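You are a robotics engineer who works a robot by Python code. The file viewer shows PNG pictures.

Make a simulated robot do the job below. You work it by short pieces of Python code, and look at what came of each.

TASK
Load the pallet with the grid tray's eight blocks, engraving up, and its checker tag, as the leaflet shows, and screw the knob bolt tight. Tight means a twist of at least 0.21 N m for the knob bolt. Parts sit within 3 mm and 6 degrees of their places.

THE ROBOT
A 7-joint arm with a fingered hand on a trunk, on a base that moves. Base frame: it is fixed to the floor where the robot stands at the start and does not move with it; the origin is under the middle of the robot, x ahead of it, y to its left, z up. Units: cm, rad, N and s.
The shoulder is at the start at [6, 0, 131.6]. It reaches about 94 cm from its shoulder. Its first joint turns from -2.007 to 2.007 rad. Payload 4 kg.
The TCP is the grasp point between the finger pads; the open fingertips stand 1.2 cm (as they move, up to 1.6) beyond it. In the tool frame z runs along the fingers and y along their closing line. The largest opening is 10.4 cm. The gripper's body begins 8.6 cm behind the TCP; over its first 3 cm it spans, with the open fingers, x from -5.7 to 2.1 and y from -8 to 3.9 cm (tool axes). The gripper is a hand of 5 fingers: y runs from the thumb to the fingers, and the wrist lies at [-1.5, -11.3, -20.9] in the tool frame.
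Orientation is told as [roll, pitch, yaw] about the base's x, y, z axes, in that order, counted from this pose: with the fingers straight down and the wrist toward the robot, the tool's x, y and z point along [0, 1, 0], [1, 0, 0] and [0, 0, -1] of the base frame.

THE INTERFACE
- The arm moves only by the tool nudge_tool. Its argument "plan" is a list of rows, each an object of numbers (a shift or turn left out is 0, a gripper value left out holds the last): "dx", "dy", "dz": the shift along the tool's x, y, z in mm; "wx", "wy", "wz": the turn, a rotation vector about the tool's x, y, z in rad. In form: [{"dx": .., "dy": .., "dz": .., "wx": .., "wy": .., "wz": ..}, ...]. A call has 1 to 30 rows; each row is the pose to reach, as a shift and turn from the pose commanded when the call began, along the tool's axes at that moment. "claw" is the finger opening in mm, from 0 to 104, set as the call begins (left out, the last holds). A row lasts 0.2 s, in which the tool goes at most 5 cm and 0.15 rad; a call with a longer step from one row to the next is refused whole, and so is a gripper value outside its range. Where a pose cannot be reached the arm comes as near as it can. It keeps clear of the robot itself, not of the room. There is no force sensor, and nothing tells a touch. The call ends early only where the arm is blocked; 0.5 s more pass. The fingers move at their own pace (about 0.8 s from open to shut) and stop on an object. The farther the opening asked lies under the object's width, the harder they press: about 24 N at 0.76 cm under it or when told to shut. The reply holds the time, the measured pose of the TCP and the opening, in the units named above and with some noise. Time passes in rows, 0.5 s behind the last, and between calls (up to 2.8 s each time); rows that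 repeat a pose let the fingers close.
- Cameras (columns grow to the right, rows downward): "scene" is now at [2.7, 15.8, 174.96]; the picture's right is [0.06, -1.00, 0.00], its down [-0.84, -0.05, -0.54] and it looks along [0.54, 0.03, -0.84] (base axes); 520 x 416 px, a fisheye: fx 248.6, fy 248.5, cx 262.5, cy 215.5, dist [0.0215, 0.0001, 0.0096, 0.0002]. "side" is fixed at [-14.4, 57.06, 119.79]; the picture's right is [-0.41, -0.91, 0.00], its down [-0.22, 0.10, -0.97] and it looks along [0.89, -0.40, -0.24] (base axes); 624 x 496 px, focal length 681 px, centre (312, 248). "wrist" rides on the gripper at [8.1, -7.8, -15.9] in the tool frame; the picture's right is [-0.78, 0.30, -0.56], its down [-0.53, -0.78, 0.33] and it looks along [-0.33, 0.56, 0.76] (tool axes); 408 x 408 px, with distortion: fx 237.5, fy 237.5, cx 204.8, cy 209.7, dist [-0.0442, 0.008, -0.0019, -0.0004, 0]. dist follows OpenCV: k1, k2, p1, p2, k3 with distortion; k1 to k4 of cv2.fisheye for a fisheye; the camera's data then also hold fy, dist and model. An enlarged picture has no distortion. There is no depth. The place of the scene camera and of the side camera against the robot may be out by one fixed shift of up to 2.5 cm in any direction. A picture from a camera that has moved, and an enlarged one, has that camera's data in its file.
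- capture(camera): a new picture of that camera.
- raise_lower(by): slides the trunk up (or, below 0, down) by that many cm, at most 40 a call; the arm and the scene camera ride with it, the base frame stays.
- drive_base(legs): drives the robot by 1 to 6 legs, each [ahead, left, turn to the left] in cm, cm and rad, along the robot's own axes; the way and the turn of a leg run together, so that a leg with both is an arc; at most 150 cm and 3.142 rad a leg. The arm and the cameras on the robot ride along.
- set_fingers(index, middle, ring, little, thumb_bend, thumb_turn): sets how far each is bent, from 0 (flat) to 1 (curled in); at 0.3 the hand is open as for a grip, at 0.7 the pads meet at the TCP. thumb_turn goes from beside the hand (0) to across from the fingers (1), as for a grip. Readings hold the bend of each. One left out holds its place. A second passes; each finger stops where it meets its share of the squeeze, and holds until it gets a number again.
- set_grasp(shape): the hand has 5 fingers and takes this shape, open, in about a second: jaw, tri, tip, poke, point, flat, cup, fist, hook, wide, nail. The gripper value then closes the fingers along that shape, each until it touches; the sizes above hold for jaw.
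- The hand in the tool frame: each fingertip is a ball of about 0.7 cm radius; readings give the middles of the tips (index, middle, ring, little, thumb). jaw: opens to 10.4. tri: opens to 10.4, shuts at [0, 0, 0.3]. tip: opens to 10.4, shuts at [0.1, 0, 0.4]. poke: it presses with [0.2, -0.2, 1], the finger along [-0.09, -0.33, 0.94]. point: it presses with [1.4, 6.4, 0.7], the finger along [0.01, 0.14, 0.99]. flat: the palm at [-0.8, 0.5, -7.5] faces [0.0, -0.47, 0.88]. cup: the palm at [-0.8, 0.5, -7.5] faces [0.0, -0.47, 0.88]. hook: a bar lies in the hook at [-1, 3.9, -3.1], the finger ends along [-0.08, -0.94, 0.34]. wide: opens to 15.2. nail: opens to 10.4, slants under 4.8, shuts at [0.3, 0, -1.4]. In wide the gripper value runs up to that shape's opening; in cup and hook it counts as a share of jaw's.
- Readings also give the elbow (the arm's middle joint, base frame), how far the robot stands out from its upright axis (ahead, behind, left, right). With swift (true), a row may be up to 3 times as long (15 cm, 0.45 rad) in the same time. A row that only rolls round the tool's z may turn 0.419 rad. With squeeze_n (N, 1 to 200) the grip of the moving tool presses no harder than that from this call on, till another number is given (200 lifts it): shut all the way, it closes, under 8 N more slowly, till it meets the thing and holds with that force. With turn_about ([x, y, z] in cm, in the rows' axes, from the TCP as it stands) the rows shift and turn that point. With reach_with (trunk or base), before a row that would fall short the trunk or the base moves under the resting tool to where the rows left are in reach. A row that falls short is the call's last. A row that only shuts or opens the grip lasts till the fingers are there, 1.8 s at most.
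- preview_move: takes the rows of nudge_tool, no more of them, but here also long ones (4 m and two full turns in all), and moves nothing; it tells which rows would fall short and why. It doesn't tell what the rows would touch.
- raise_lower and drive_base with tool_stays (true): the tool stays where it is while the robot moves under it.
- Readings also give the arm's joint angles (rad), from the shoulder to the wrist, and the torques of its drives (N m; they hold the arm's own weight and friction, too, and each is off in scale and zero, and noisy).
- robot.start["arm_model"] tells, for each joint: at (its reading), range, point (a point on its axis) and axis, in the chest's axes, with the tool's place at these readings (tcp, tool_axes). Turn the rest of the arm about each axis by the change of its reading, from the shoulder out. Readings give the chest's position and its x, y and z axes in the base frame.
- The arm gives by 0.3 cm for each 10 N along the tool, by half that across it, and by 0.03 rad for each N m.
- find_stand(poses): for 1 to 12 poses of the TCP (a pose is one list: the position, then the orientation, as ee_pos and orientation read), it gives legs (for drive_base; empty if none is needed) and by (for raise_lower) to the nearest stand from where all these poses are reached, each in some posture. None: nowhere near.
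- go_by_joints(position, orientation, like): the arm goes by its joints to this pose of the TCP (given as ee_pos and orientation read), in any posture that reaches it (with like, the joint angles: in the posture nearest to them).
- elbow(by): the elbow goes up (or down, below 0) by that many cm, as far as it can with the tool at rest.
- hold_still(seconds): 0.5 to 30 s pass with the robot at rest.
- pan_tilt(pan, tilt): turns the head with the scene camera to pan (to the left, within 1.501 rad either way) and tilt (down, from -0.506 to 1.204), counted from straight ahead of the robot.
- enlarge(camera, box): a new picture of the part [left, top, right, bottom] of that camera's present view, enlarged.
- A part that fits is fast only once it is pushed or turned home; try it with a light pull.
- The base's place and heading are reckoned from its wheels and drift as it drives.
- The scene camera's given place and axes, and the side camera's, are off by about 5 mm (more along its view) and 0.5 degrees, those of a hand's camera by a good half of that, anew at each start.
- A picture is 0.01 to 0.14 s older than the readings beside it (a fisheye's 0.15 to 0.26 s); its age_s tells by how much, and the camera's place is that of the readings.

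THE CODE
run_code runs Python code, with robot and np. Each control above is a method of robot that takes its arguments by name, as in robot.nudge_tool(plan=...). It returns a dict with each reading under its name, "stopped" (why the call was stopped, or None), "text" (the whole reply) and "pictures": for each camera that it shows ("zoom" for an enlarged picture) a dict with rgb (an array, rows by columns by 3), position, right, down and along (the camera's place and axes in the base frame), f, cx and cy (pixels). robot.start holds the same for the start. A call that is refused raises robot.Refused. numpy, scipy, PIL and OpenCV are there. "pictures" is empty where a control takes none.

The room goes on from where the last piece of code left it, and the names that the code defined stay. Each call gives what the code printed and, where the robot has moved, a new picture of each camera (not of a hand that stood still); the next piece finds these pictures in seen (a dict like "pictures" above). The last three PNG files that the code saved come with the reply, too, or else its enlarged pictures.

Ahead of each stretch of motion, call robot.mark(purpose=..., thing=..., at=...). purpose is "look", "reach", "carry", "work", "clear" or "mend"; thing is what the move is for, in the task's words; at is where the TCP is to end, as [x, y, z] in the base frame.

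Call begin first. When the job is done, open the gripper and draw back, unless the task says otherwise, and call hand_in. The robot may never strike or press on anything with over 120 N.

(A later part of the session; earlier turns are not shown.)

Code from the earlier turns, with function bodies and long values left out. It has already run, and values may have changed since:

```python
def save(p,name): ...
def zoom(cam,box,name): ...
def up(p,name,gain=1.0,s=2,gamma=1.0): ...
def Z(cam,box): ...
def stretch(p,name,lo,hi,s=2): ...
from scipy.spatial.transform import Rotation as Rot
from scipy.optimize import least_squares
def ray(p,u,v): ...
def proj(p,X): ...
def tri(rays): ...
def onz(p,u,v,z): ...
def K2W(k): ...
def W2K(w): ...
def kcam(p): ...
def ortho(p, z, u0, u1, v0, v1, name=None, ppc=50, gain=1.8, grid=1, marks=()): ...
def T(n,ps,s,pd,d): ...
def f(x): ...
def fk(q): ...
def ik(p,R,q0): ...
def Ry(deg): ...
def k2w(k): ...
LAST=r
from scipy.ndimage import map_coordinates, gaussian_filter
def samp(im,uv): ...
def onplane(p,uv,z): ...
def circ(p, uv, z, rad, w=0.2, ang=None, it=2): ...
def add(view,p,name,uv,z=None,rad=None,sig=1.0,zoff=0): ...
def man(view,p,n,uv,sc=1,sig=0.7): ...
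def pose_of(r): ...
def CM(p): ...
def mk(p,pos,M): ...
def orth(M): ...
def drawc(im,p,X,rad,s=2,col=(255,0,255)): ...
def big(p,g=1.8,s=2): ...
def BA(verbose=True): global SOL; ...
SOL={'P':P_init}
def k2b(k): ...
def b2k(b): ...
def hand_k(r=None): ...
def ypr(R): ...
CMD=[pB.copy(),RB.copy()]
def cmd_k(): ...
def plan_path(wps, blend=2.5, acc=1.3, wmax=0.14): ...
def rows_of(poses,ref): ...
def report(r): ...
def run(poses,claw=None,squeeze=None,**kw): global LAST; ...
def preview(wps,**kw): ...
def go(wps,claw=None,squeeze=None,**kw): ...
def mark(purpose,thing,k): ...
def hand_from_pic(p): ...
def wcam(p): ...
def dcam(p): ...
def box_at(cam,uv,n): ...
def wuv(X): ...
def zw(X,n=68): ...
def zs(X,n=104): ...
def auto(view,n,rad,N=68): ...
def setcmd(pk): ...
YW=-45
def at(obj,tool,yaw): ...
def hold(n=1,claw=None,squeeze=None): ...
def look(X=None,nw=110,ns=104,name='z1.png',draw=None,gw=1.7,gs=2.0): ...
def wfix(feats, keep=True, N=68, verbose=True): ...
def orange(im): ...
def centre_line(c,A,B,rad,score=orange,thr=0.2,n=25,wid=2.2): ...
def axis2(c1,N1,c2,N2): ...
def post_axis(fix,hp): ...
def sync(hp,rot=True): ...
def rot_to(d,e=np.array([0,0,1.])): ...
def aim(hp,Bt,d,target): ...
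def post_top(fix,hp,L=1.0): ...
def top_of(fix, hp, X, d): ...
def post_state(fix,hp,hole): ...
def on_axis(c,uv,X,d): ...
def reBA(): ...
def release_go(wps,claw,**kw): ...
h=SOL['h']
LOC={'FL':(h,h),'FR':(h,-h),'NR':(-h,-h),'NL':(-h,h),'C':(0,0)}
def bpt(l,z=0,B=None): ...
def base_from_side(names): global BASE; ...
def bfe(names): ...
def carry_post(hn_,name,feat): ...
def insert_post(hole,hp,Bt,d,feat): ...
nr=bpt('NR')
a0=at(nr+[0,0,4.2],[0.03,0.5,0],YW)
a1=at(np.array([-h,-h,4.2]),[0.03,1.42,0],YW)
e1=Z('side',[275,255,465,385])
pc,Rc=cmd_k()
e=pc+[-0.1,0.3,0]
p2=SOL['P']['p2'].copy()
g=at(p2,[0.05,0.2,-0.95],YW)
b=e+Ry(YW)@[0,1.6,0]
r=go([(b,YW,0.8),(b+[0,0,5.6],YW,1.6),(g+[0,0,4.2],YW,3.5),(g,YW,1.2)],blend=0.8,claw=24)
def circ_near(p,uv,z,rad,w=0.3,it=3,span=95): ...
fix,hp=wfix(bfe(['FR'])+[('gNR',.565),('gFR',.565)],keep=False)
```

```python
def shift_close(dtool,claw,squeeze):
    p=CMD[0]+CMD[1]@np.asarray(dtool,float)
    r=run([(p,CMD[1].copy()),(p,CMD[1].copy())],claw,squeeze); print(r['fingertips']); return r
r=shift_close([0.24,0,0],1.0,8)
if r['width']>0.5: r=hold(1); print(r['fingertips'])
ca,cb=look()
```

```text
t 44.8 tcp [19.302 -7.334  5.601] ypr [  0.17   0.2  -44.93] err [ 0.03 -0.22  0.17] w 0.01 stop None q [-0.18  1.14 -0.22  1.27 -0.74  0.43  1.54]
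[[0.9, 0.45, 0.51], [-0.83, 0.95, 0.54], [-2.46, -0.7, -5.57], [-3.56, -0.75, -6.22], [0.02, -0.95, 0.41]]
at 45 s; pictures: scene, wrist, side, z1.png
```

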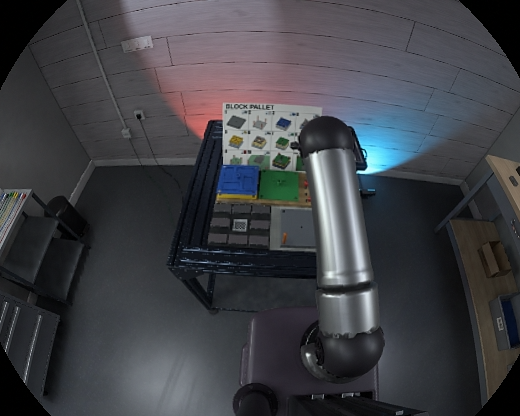

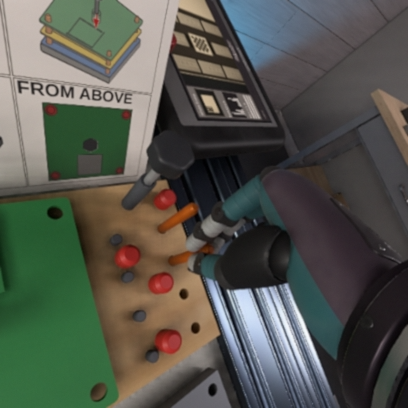

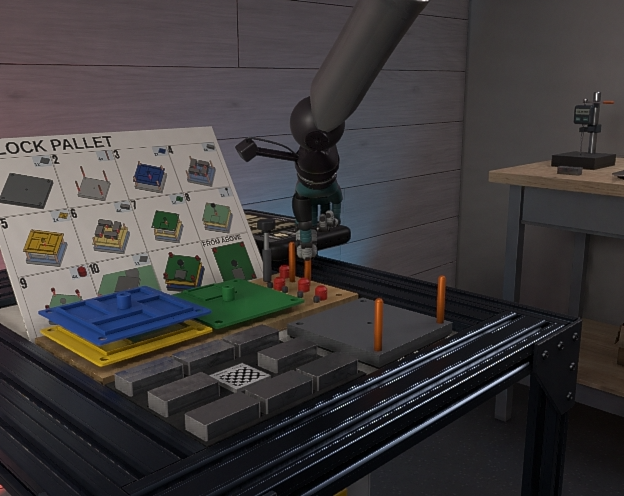

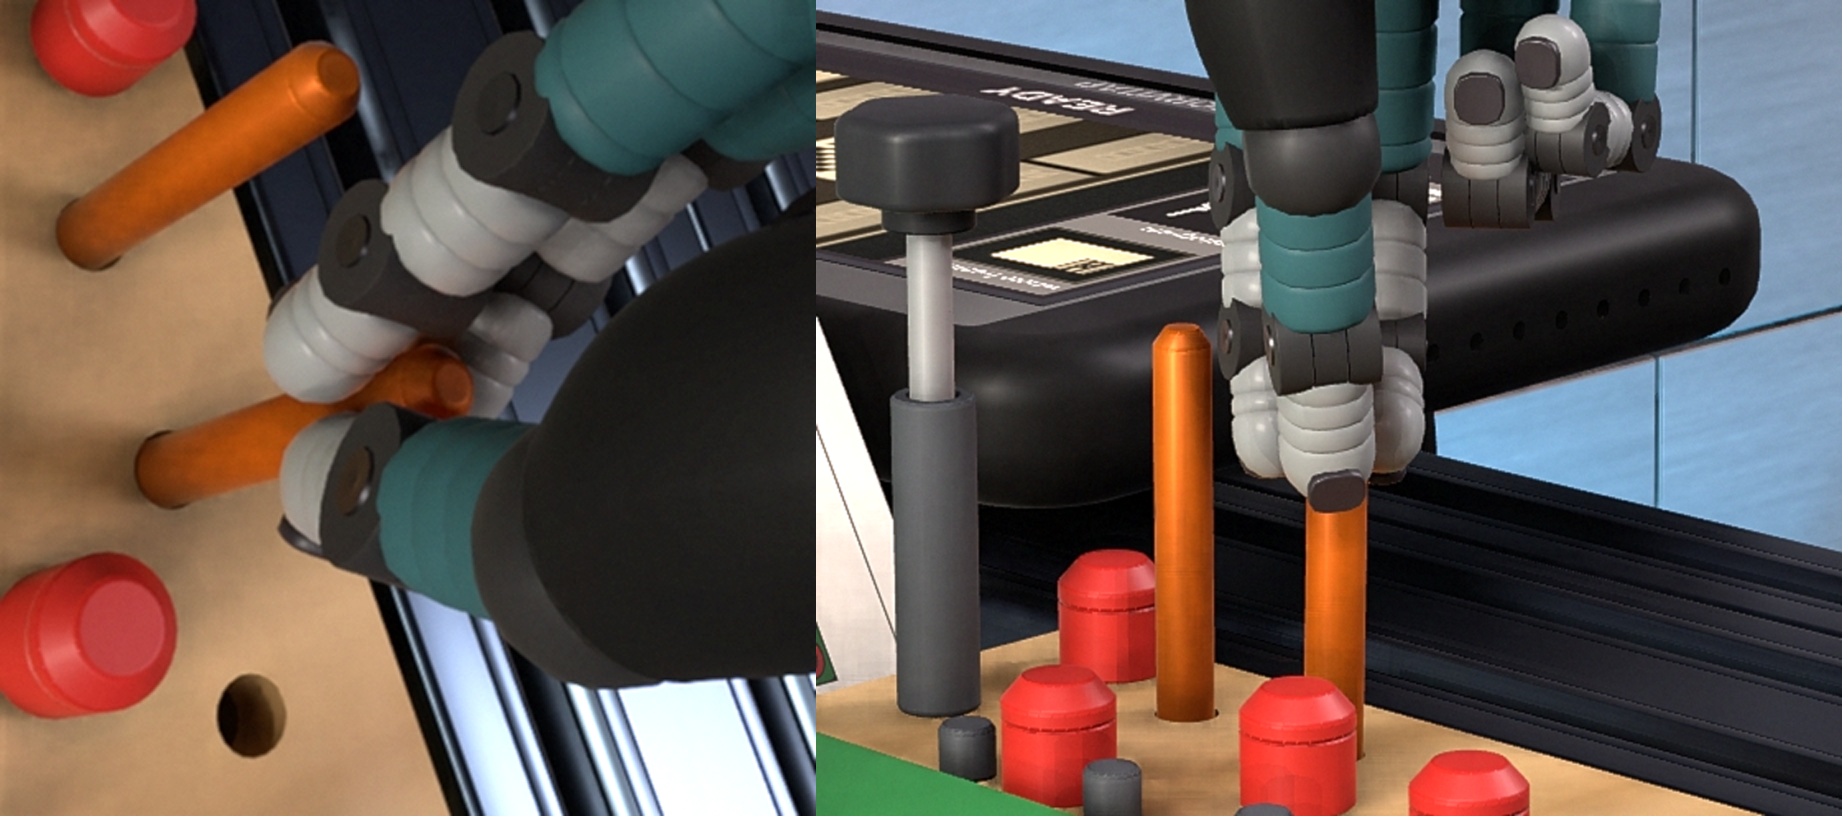

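```python
hole,fix,hp,Bt,d=carry_post('FL','third post',['C','FR','FL'])
ca,cb=look(hole+[0,0,3],nw=100,ns=104)
```

```text
t 47.8 tcp [6.416 6.74  7.921] ypr [  0.05   0.26 -44.93] err [ 0.01 -0.07 -0.03] w 0.01 stop None q [-0.65  0.94 -0.38  1.7  -0.8   0.42  1.95]
[[0.81, -0.2, 0.22], [-0.98, 0.93, 0.35], [-2.48, -0.55, -6.24], [-3.55, -0.53, -6.84], [0.01, -0.93, 0.28]]
hand [6.293 6.705 7.943] [  0.04   0.23 -44.94] vs cmd [-0.12 -0.11 -0.01] dx [-0.147 -0.073 -0.001 -0.     0.    -0.002] res 0.5
n 25 8 dia 0.985 1.042 bottom [6.497 6.712 0.782] tilt deg [-0.91 -2.51] in tool [0.143 0.168 7.16 ] [-0.041  0.016 -0.999]
off [-0.089  0.006  0.782]
at 48 s; pictures: scene, wrist, side, z1.png
```

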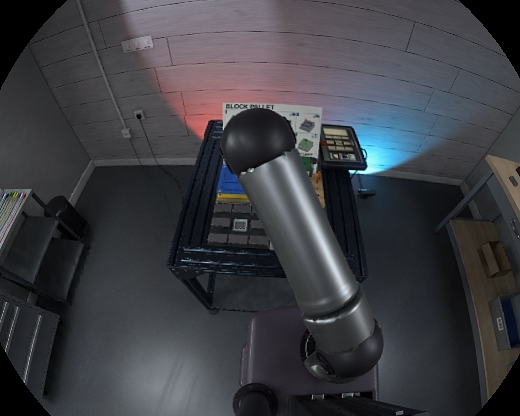

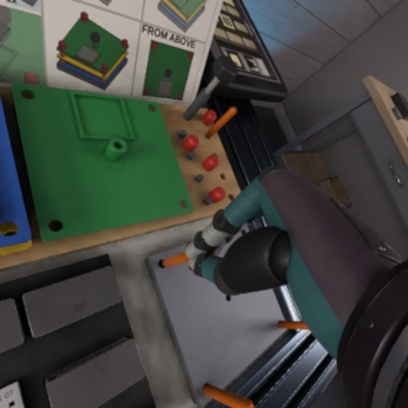

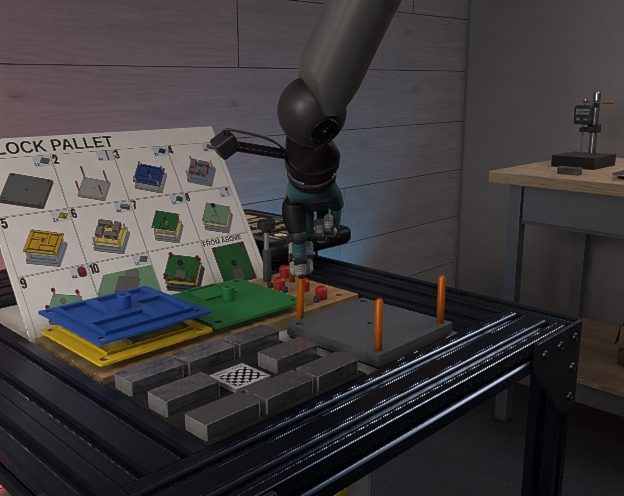

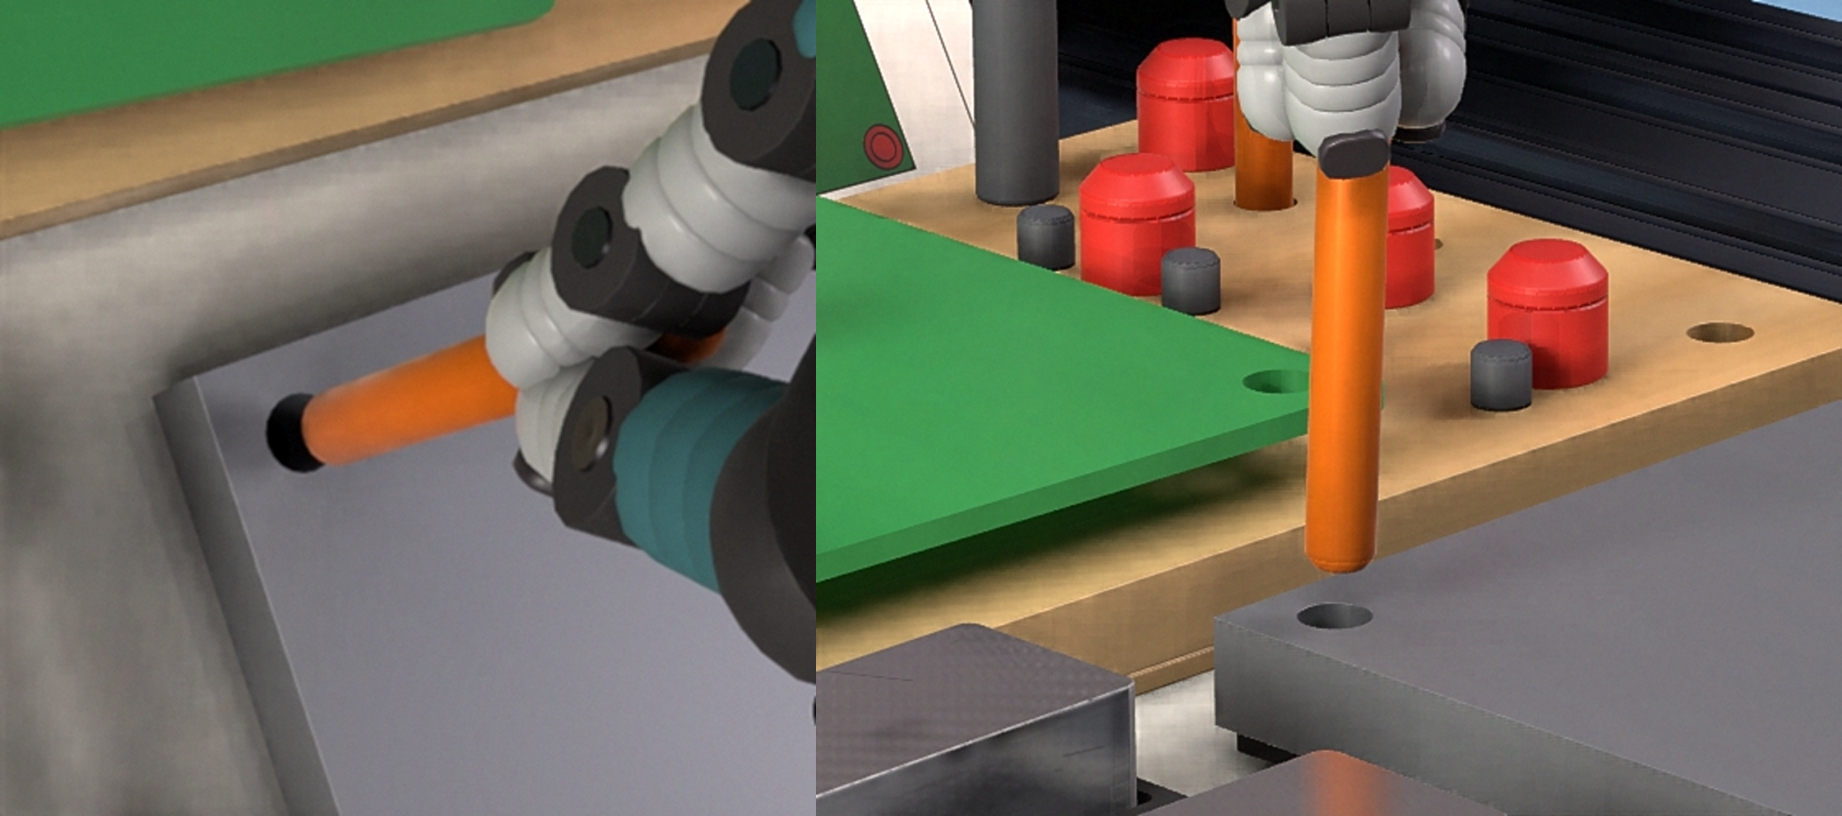

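```python
def orange2(im):
    im=im.astype(float); s=im.sum(-1)+20
    return np.minimum((im[...,0]-im[...,1])/s,(im[...,1]-im[...,2])/s)
def post_axis(fix,hp):
    a,R=hp
    cw=fix(zw(a+R@[0,0,4],80)); cs=dcam(zs(a+R@[0,0,4],104))
    N1,n1,w1_=centre_line(cw,a+R@[0,0.2,3.2],a+R@[0,0.2,6.0],0.5,thr=0.15)
    N2,n2,w2_=centre_line(cs,a+R@[0,0.2,1.8],a+R@[0,0.2,6.3],0.5,score=orange2,thr=0.14)
    X,d=axis2(cw,N1,cs,N2)
    ts=np.arange(-1,6,0.005); q=proj(cs,X+np.outer(ts,d)); v=map_coordinates(gaussian_filter(orange2(cs['rgb']),.8),[q[:,1]-.5,q[:,0]-.5],order=1)>0.14
    i=np.flatnonzero(~v); tb=ts[i[i<600].max()]+0.36*0.37
    Bt=X+tb*d
    print('n',n1,n2,'dia',round(w1_,3),round(w2_,3),'bottom',Bt,'tilt deg',np.degrees(d[:2]).round(2),'in tool',R.T@(Bt-a),R.T@d)
    return Bt,d
def post_state(fix,hp,hole):
    cw=fix(zw(hole+[0,0,3.5],80)); cs=dcam(zs(hole+[0,0,3],104))
    N1,n1,_=centre_line(cw,hole+[0,0,0.8],hole+[0,0,3.0],0.5,thr=0.15)
    N2,n2,_=centre_line(cs,hole+[0,0,0.5],hole+[0,0,4.0],0.5,score=orange2,thr=0.14)
    X,d=axis2(cw,N1,cs,N2); print('foot',X-hole,'tilt',np.degrees(d[:2]).round(2)); return X,d
def wfix(feats,keep=False,N=68,verbose=True):
    # feats: (name or point, radius[, 'near']); returns the corrected wrist camera and hand pose
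    got=[]
    for ft_ in feats:
        n,rad=ft_[:2]; X=SOL['P'][n] if isinstance(n,str) else np.asarray(n,float)
        uv=wuv(X)
        if min(uv)<6 or max(uv)>402: continue
        p=zw(X,N); c=wcam(p); u0=proj(c,X)
        u,r_,e=(circ_near if len(ft_)>2 else circ)(c,u0,X[2],rad,w=0.35,it=3)
        ok=e<0.012 and abs(r_-rad)<0.035
        if verbose: print(n,(u-u0).round(1),round(r_,3),round(e,3),ok)
        if ok: got.append((p,n,X,u))
    p=robot.capture(camera='wrist')['pictures']['wrist']; hp=hand_from_pic(p); a0=b2k(hp[0]);Rh=SOL['Rk'].T@hp[1]
    a0=0.5*(a0+hand_k()[0])
    def pose(x):
        a=a0+x[:3];R=Rot.from_rotvec(x[3:]).as_matrix()@Rh; return a,R
    def cam(p,x):
        a,R=pose(x); return mk(p,a+R@SOL['wp'],R@SOL['wm'])
    s=least_squares(lambda x:np.r_[np.concatenate([np.zeros(1)]+[(proj(cam(p,x),X)-u)/1.0 for p,n,X,u in got]),x[:3]/0.1,x[3:]/0.003],np.zeros(6))
    print(len(got),'feat; hand',pose(s.x)[0],ypr(pose(s.x)[1]).round(2),'vs cmd',(pose(s.x)[0]-cmd_k()[0]).round(2),'dx',s.x.round(3),'res',abs(s.fun[:-6]).max().round(1))
    return (lambda p:cam(p,s.x)),pose(s.x)
GF=[(n,.565,'near') for n in ('gNL','gNR','gFL','gFR')]
fix,hp=wfix(bfe(['C','FL'])+GF)
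Bt,d=post_axis(fix,hp); print(Bt-hole)
```

```text
[-0.123 -0.166  0.   ] [-4.6 -6.6] 0.416 0.005 True
[6.586 6.707 0.   ] [-6.3 -6.5] 0.529 0.004 True
gNL [-10.3  -6.9] 0.576 0.004 True
gNR [-6.4 -7. ] 0.581 0.004 True
gFL [-11.6  -7.3] 0.578 0.004 True
gFR [-6.6 -5.8] 0.576 0.005 True
6 feat; hand [6.285 6.689 7.929] [  0.11   0.19 -44.92] vs cmd [-0.12 -0.12 -0.02] dx [-0.143 -0.07  -0.003  0.    -0.001 -0.002] res 0.8
n 25 24 dia 0.985 0.943 bottom [6.498 6.736 0.817] tilt deg [-0.98 -2.59] in tool [0.171 0.141 7.112] [-0.042  0.016 -0.999]
[-0.088  0.029  0.817]
at 48 s; pictures: 317_zoom.png, 320_zoom.png, 321_zoom.png
```

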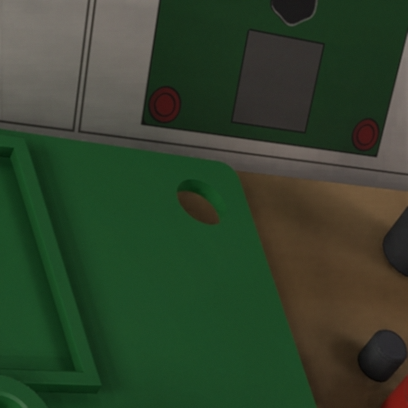

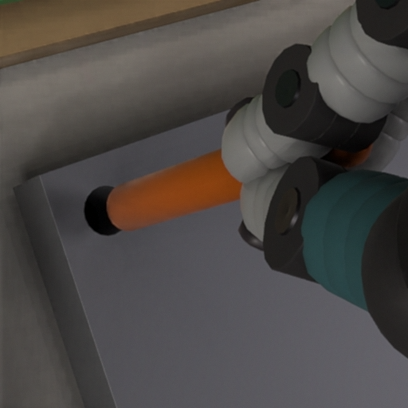

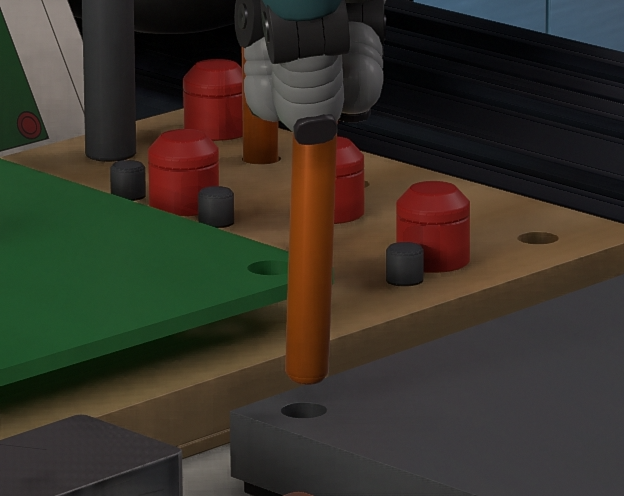

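```python
GF=[(n,.575,'near') for n in ('gNL','gNR','gFL','gFR')]
def insert_post(hole,hp,Bt,d,feat):
    sync(hp)
    p,R=aim(hp,Bt,d,hole+[0,0,0.33])
    go([(p,R,0.6)])
    fix,hp=wfix(feat,verbose=False)
    Bt,d=post_axis(fix,hp); dl=hole-Bt; print('off',-dl)
    assert np.linalg.norm(dl[:2])<0.3 and np.linalg.norm(d[:2])<0.03
    pc,Rc=cmd_k()
    r=go([(pc+[dl[0],dl[1],-0.1],None,0.3),(pc+[dl[0],dl[1],dl[2]-1.45],None,0.45)],blend=0); print(r['fingertips'],r['bend'])
    fix,hp=wfix(feat,verbose=False)
    X,d=post_state(fix,hp,hole)
    return fix,hp
fix,hp=insert_post(hole,hp,Bt,d,bfe(['C'])+GF)
ca,cb=look(hole+[0,0,3.5],nw=100,ns=104)
```

```text
t 48.6 tcp [6.669 6.986 7.421] ypr [ -2.41  -0.66 -44.99] err [ 0.17  0.01 -0.02] w 0.01 stop None q [-0.65  0.96 -0.36  1.66 -0.79  0.48  1.93]
5 feat; hand [6.522 6.96  7.472] [ -2.29  -0.83 -44.92] vs cmd [ 0.03 -0.02  0.03] dx [-0.127  0.008  0.06   0.    -0.001  0.   ] res 0.8
n 25 24 dia 0.987 0.938 bottom [6.625 6.721 0.363] tilt deg [-0.08 -0.1 ] in tool [0.187 0.138 7.11 ] [-0.042  0.015 -0.999]
off [0.039 0.015 0.363]
t 50.0 tcp [6.409 6.839 5.791] ypr [ -2.35  -0.77 -44.93] err [-0.05 -0.13  0.16] w 0.01 stop None q [-0.66  1.01 -0.38  1.65 -0.79  0.45  1.96]
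[[0.81, -0.2, 0.22], [-0.98, 0.93, 0.35], [-2.48, -0.55, -6.24], [-3.55, -0.53, -6.84], [0.01, -0.93, 0.28]] [0.71, 0.69, 1.0, 1.0, 0.7, 1.0]
5 feat; hand [6.458 6.863 5.785] [ -2.25  -0.84 -44.9 ] vs cmd [ 0.   -0.1   0.16] dx [-0.057  0.004  0.003  0.001 -0.001 -0.001] res 0.6
foot [-0.034  0.021  0.   ] tilt [-0.01 -1.29]
at 50 s; pictures: scene, wrist, side, z1.png
```

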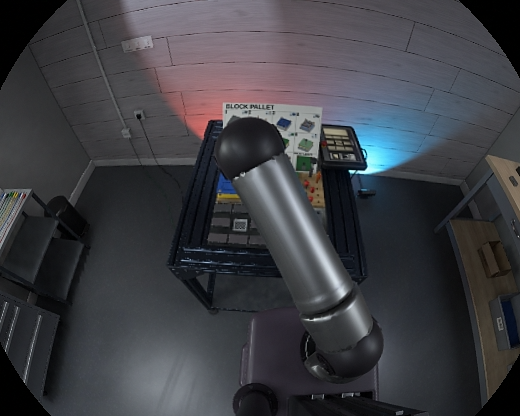

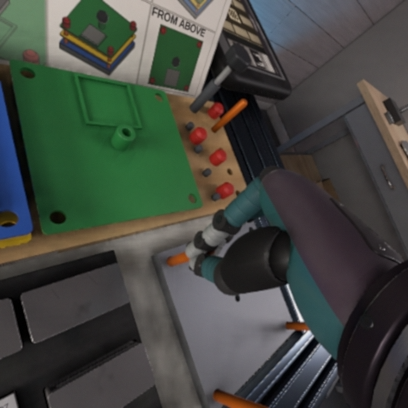

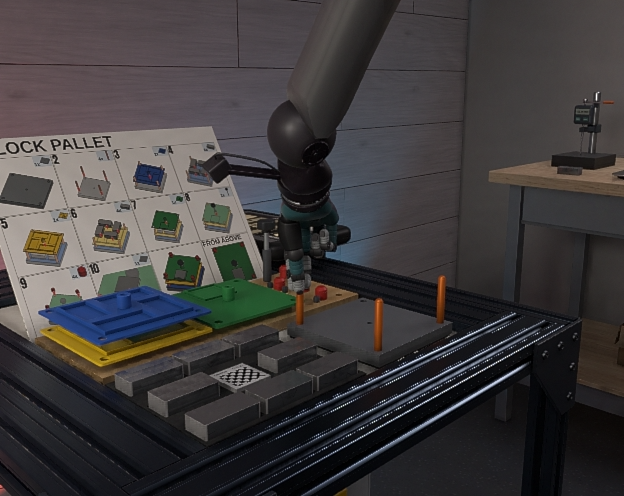

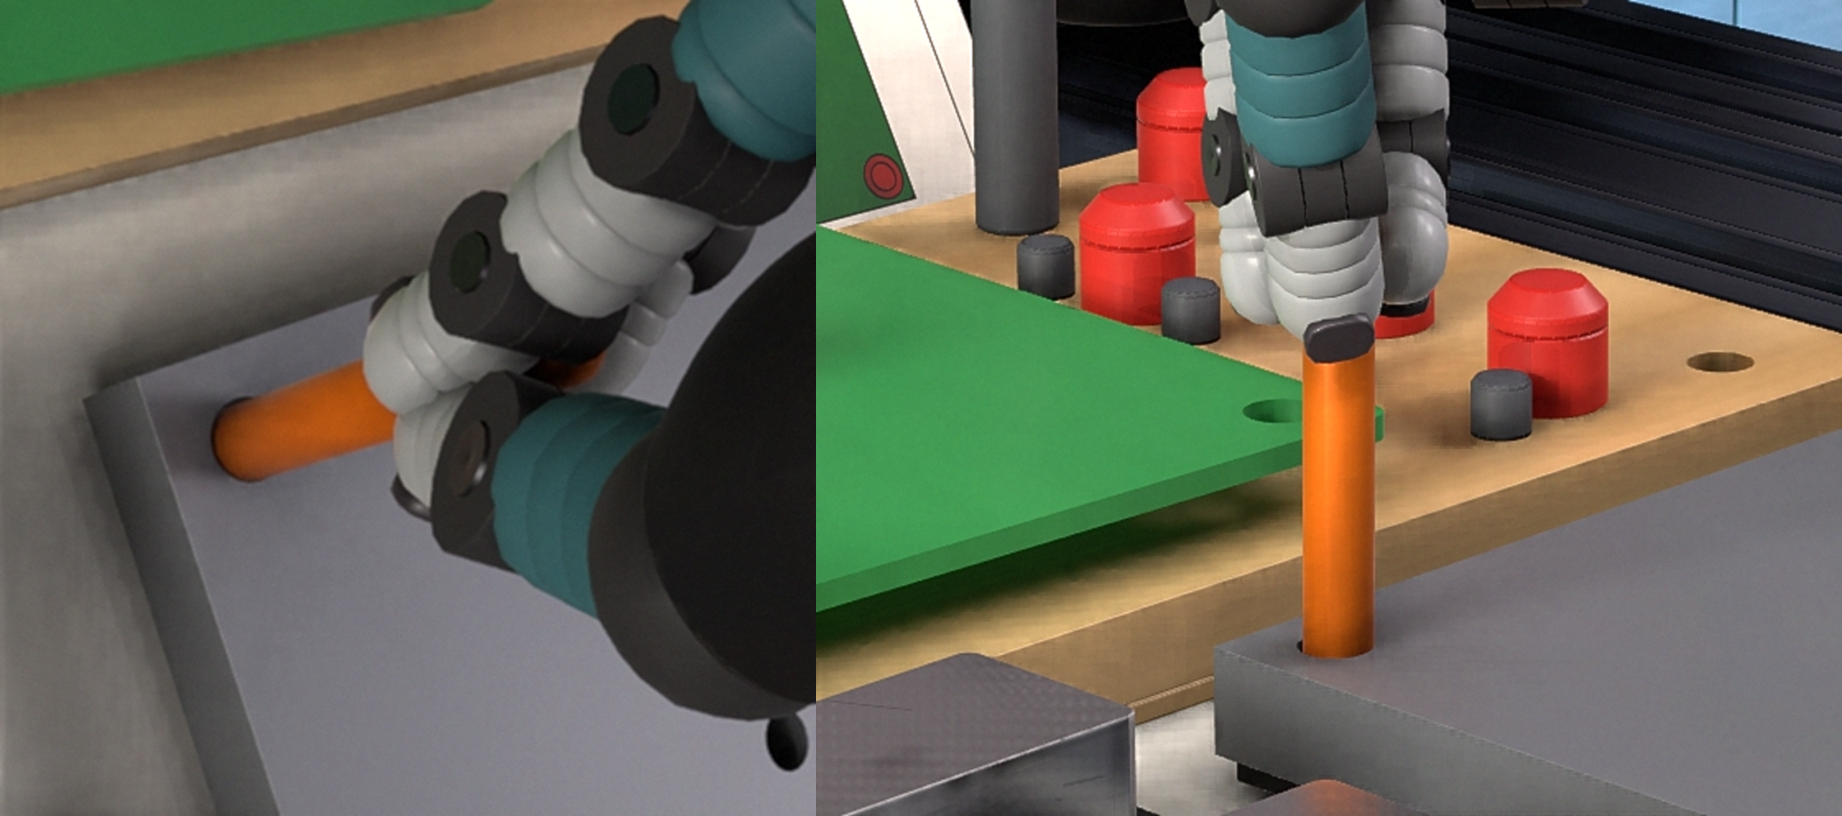

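```python
def free_post(name):
    pc,Rc=cmd_k(); f=np.array(LAST['fingertips'])
    mark('clear',name,pc+[0,0,3.5])
    if abs(f[0,1]-f[1,1])>0.45:
        robot.set_fingers(**{('index' if f[0,1]>f[1,1] else 'middle'):0.61,'thumb_bend':0.62})
    return pc
pc=free_post('third post')
p1=SOL['P']['p1'].copy(); g=at(p1,[0.0,0.2,-0.95],YW)
r=release_go([(pc+[0,0,3.4],None,1.5)],26)
mark('reach','fourth post',g)
r=go([(g+[0,0,4.0],YW,3.5),(g,YW,1.2)],blend=1.2)
base_from_side(['FR','C'])
fix,hp=wfix(bfe(['FR'])+GF)
print('post in tool',hp[1].T@(p1-hp[0]))
ca,cb=look()
```

```text
t 53.2 tcp [6.551 7.041 9.021] ypr [ -2.35  -0.89 -44.93] err [ 0.1   0.08 -0.01] w 2.39 stop None q [-0.64  0.92 -0.35  1.67 -0.8   0.51  1.92]
t 56.1 tcp [22.768 -7.464  5.459] ypr [ -0.17  -0.03 -44.93] err [ 0.11 -0.17  0.06] w 2.39 stop None q [-0.12  1.21 -0.16  1.09 -0.72  0.52  1.45]
FR [ 6.754 -6.877  0.   ] 0.518 0.011
C [-0.126 -0.163 -0.   ] 0.412 0.007
base [-0.124 -0.165] 0.7 res [ 0.   0.1 -0.  -0.1]
gFR [6.3 2.2] 0.573 0.002 True
1 feat; hand [22.603 -7.449  5.372] [ -0.29   0.08 -44.93] vs cmd [-0.06 -0.16 -0.02] dx [-0.059  0.041 -0.014  0.     0.     0.001] res 0.1
post in tool [ 0.148  0.13  -0.976]
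at 56 s; pictures: scene, wrist, side, z1.png
```

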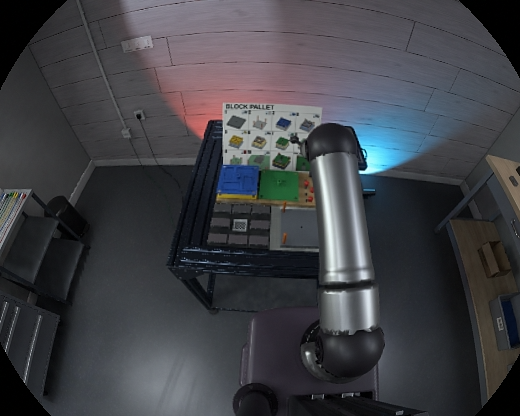

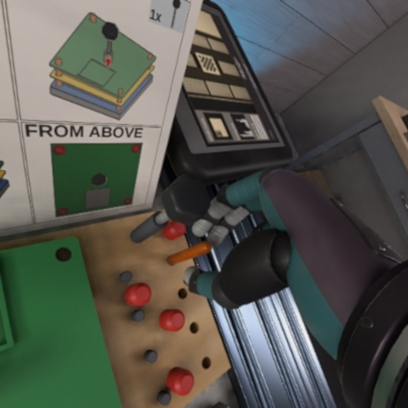

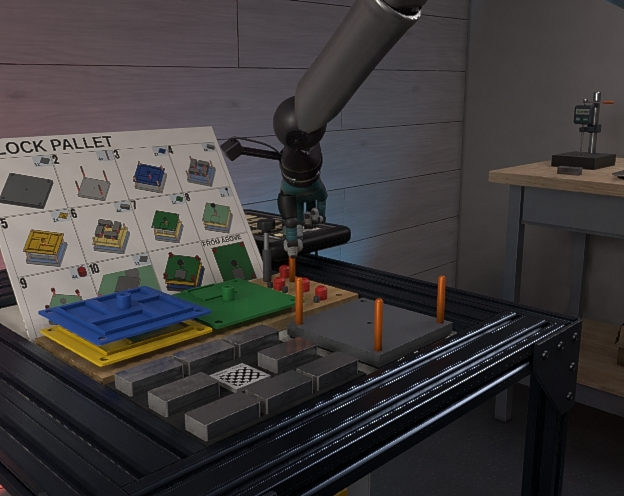

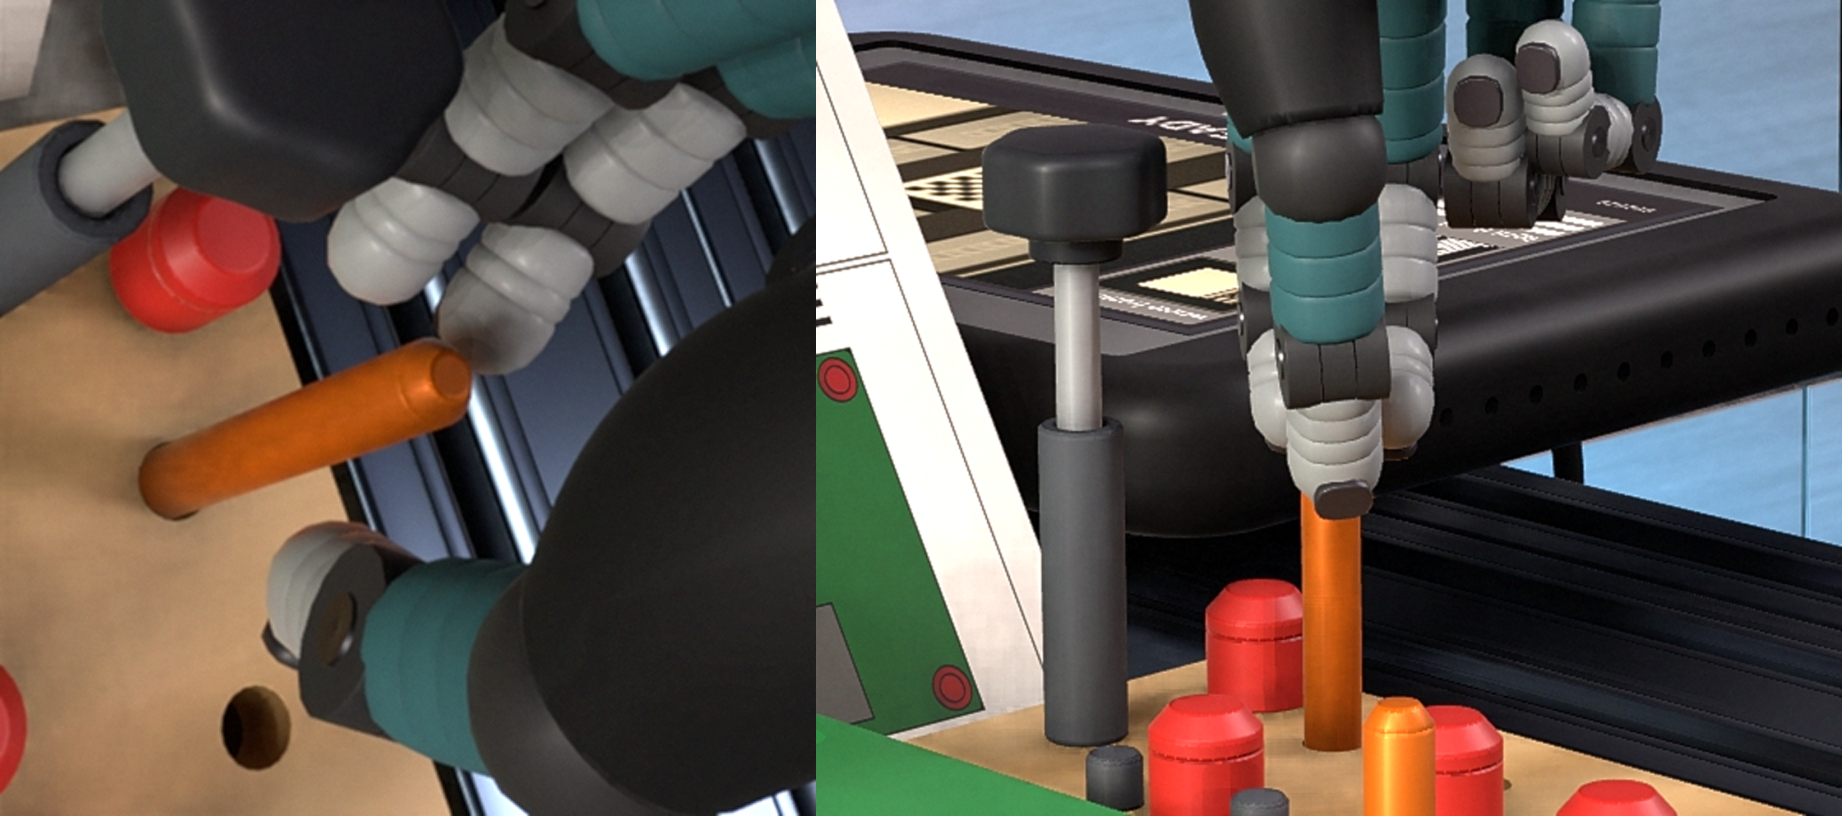

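```python
KN_w=fix(Z('wrist',[125,160,225,260])); KN_s=dcam(Z('side',[215,205,319,288]))
r=shift_close([0.08,0,0],1.0,8)
assert r['width']<0.6
hole=bpt('FR'); g0=cmd_k()[0]; t=at(hole+[0,0,8.1+0.8],[0.05,0.2,-0.95],YW)
mark('carry','fourth post',t-[0,0,2.2])
r=go([(g0+[0,0,4.0],YW,1.2),(t+[0,0,1.4],YW,3.2),(t,YW,1.2)],blend=1.2); print(r['fingertips'])
fix,hp=wfix(bfe(['C','FR'])+GF)
Bt,d=post_axis(fix,hp); print('off',Bt-hole)
ca,cb=look(hole+[0,0,3],nw=100,ns=104)
```

```text
t 58.1 tcp [22.623 -7.281  5.449] ypr [ -0.17  -0.08 -44.93] err [-0.1  -0.05  0.05] w 0.03 stop None q [-0.12  1.21 -0.16  1.09 -0.72  0.52  1.46]
[[0.86, 0.9, 0.37], [-0.89, 0.42, 0.22], [-2.53, -0.69, -6.35], [-3.61, -0.69, -6.94], [-0.02, -0.72, 0.29]]
t 60.8 tcp [ 6.608 -6.711  8.096] ypr [ -0.17  -0.03 -44.93] err [0.03 0.06 0.15] w 0.18 stop None q [-0.48  0.94 -0.53  1.8  -0.84  0.15  1.83]
[[0.86, 0.9, 0.37], [-0.95, 0.3, 0.27], [-2.55, -0.37, -6.47], [-3.73, -0.56, -7.0], [-0.05, -0.73, 0.19]]
[-0.124 -0.165  0.   ] [-2.5 -3.9] 0.415 0.002 True
[ 6.75  -6.873  0.   ] [-3.3 -1.7] 0.523 0.005 True
gNR [-1.6 -0.5] 0.57 0.001 True
gFR [0.3 4.3] 0.566 0.005 True
4 feat; hand [ 6.505 -6.71   8.13 ] [ -0.18  -0.12 -44.94] vs cmd [-0.07  0.06  0.18] dx [-0.078 -0.001  0.075  0.001 -0.002  0.   ] res 0.5
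n 22 25 dia 1.048 0.925 bottom [ 6.229 -6.79   1.073] tilt deg [ 5.5  -1.34] in tool [-0.229 -0.154  7.058] [ 0.048  0.087 -0.995]
off [-0.521  0.083  1.073]
at 61 s; pictures: scene, wrist, side, z1.png
```

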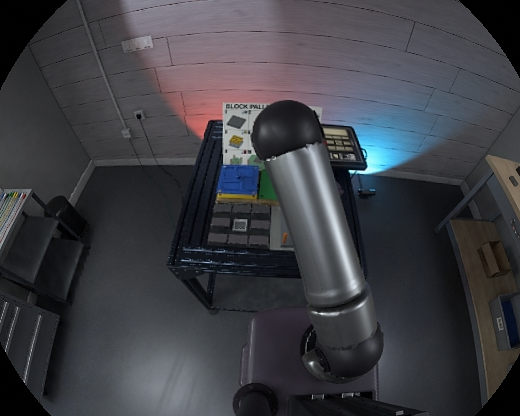

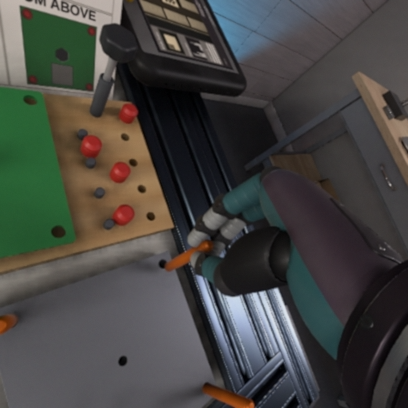

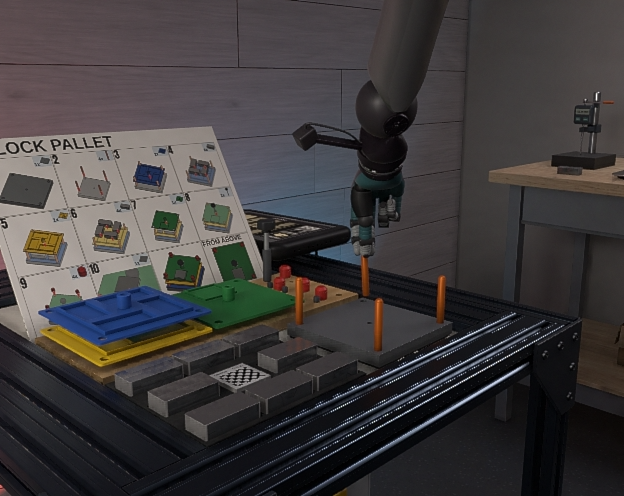

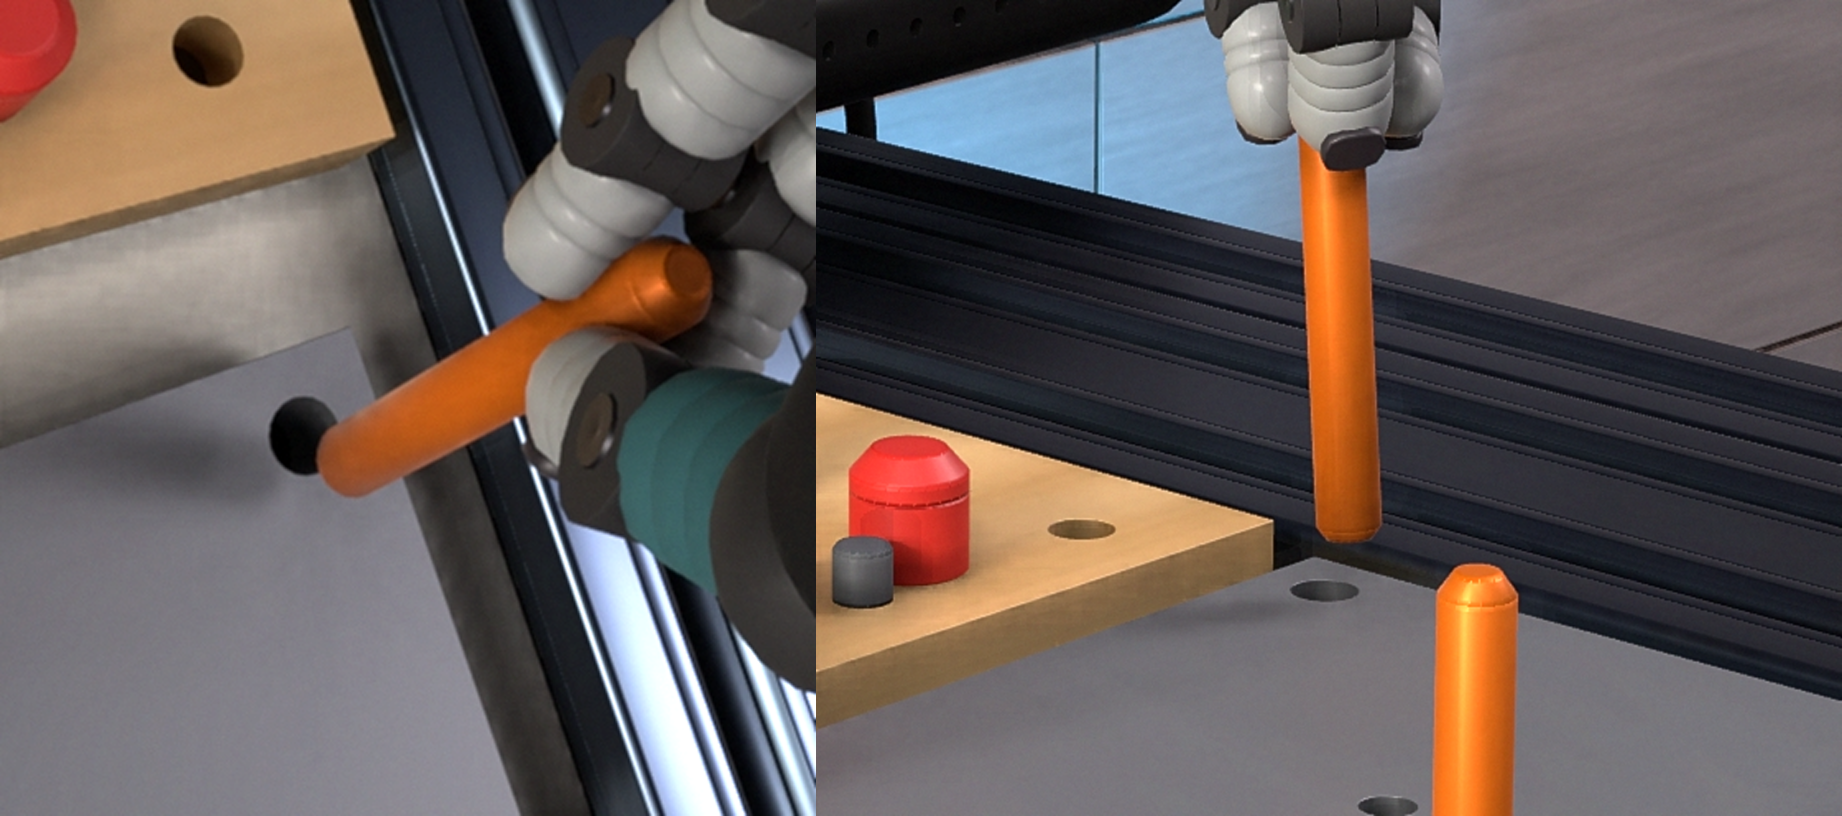

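```python
fix,hp=insert_post(hole,hp,Bt,d,bfe(['C'])+GF)
ca,cb=look(hole+[0,0,3.5],nw=100,ns=104)
```

```text
t 61.8 tcp [ 6.458 -6.569  7.126] ypr [  2.98  -4.84 -45.16] err [ 0.11  0.06 -0.25] w 0.19 stop None q [-0.71  1.1  -0.79  1.86 -0.77 -0.05  1.99]
3 feat; hand [ 6.369 -6.624  7.294] [  3.    -5.02 -45.11] vs cmd [ 0.02  0.   -0.08] dx [-0.105  0.013  0.103  0.001 -0.002  0.   ] res 0.6
n 19 25 dia 1.04 0.921 bottom [ 6.763 -6.825  0.228] tilt deg [-0.03 -0.35] in tool [-0.233 -0.199  7.073] [ 0.047  0.092 -0.995]
off [0.012 0.047 0.228]
t 62.9 tcp [ 6.424 -6.684  5.586] ypr [  2.98  -4.9  -45.16] err [ 0.09 -0.01 -0.11] w 0.19 stop None q [-0.72  1.17 -0.8   1.85 -0.73 -0.08  2.  ]
[[0.86, 0.9, 0.37], [-0.95, 0.3, 0.27], [-2.55, -0.37, -6.47], [-3.73, -0.56, -7.0], [-0.05, -0.73, 0.19]] [0.68, 0.71, 1.0, 1.0, 0.69, 1.0]
3 feat; hand [ 6.285 -6.666  5.679] [  3.05  -5.03 -45.13] vs cmd [-0.05  0.01 -0.02] dx [-0.087 -0.027  0.058  0.    -0.     0.001] res 0.3
foot [-0.026  0.007  0.   ] tilt [-0.66 -0.03]
at 63 s; pictures: scene, wrist, side, z1.png
```

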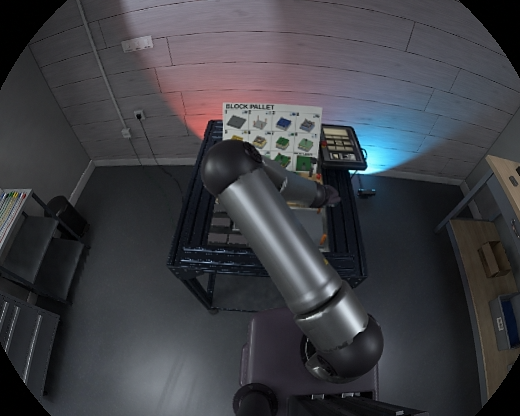

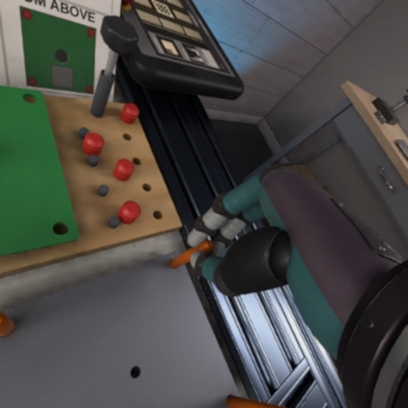

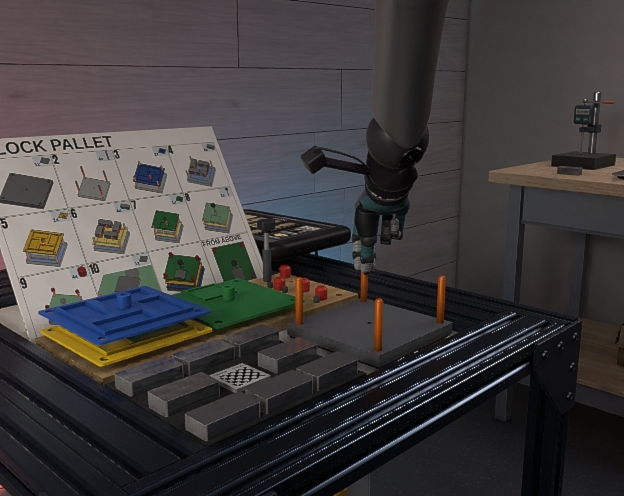

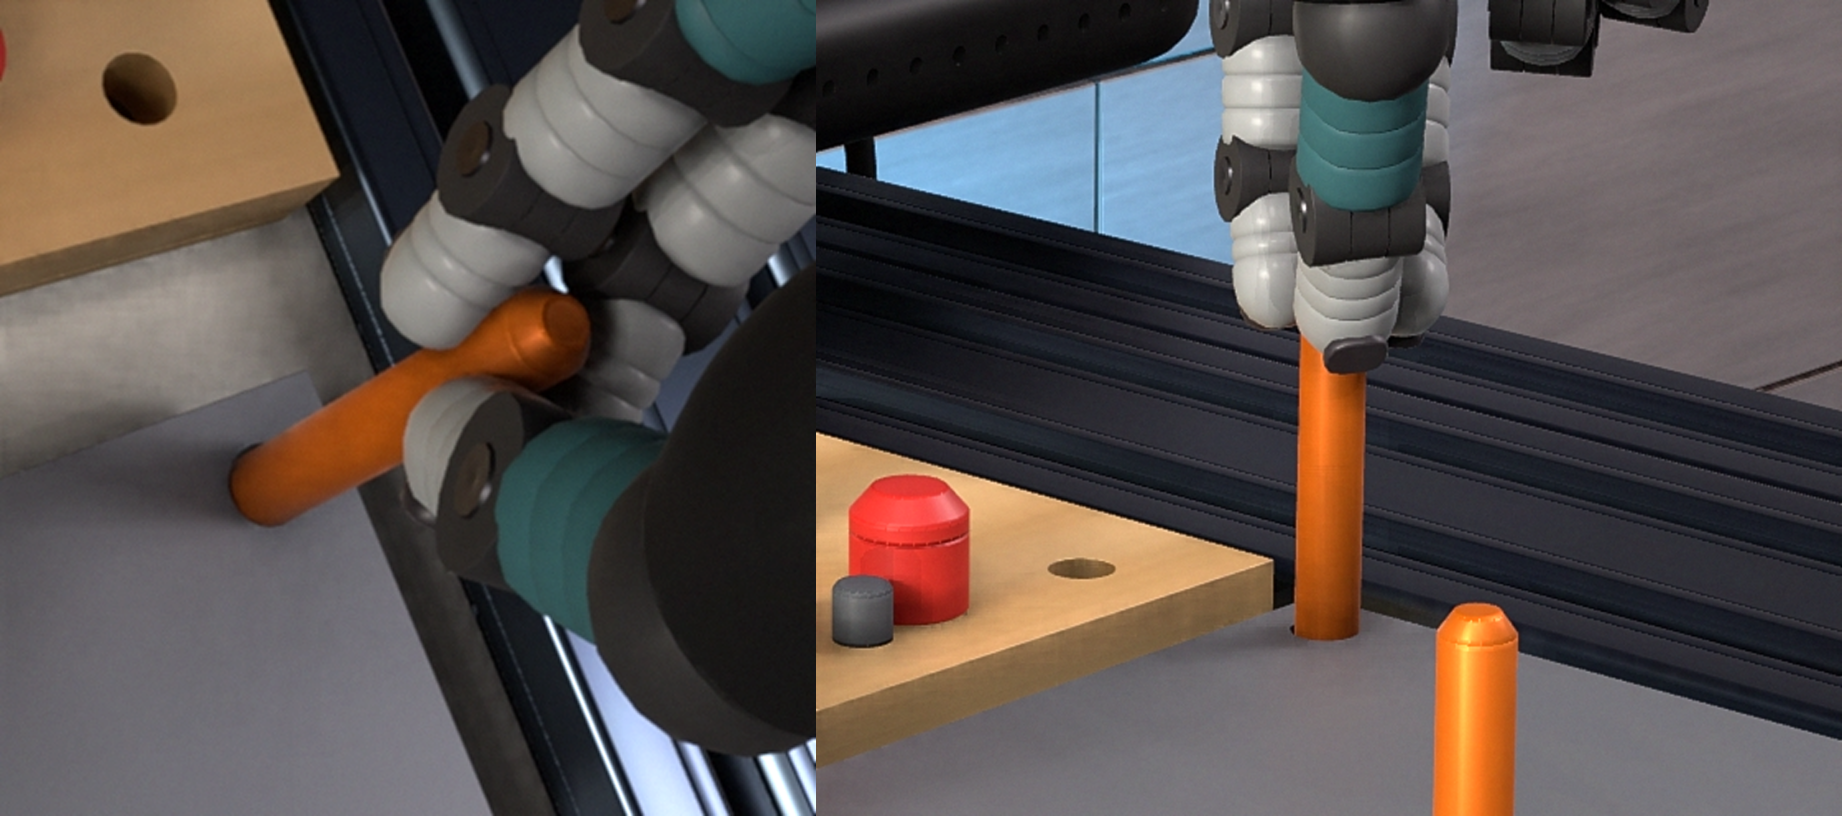

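```python
pc=free_post('fourth post')
r=release_go([(pc+[0,0,3.6],None,1.5)],30)
bc=np.mean([SOL['P'][n] for n in ('bNL','bNR','bFL','bFR')],0); print(bc,SOL['P']['bB'])
g=at([19.28,25.65,5.6],[0.03,0.1,0],0)
mark('reach','blue tray',g-[0,0,.6])
r=go([(g+[0,0,4.0],0,3.8),(g,0,1.2)],blend=1.2,claw=34)
base_from_side(['C'])  if False else None
ca,cb=look(nw=140,ns=150)
e1=Z('side',[275,255,465,385]); up(e1,'z2.png',2,2)
```

```text
t 66.2 tcp [ 6.511 -6.6    9.126] ypr [  2.98  -4.9  -45.16] err [ 0.18  0.07 -0.17] w 3.03 stop None q [-0.69  1.03 -0.77  1.87 -0.78 -0.01  1.94]
[19.32  25.664  3.441] [19.207 25.631  5.781]
t 69.7 tcp [19.415 25.513  5.642] ypr [ 0.48 -0.09 -0.18] err [ 0.23 -0.11  0.04] w 3.29 stop None q [-0.44  1.2   0.05  1.08 -0.89  0.39  1.2 ]
at 70 s; pictures: scene, wrist, side, z1.png, z2.png
```

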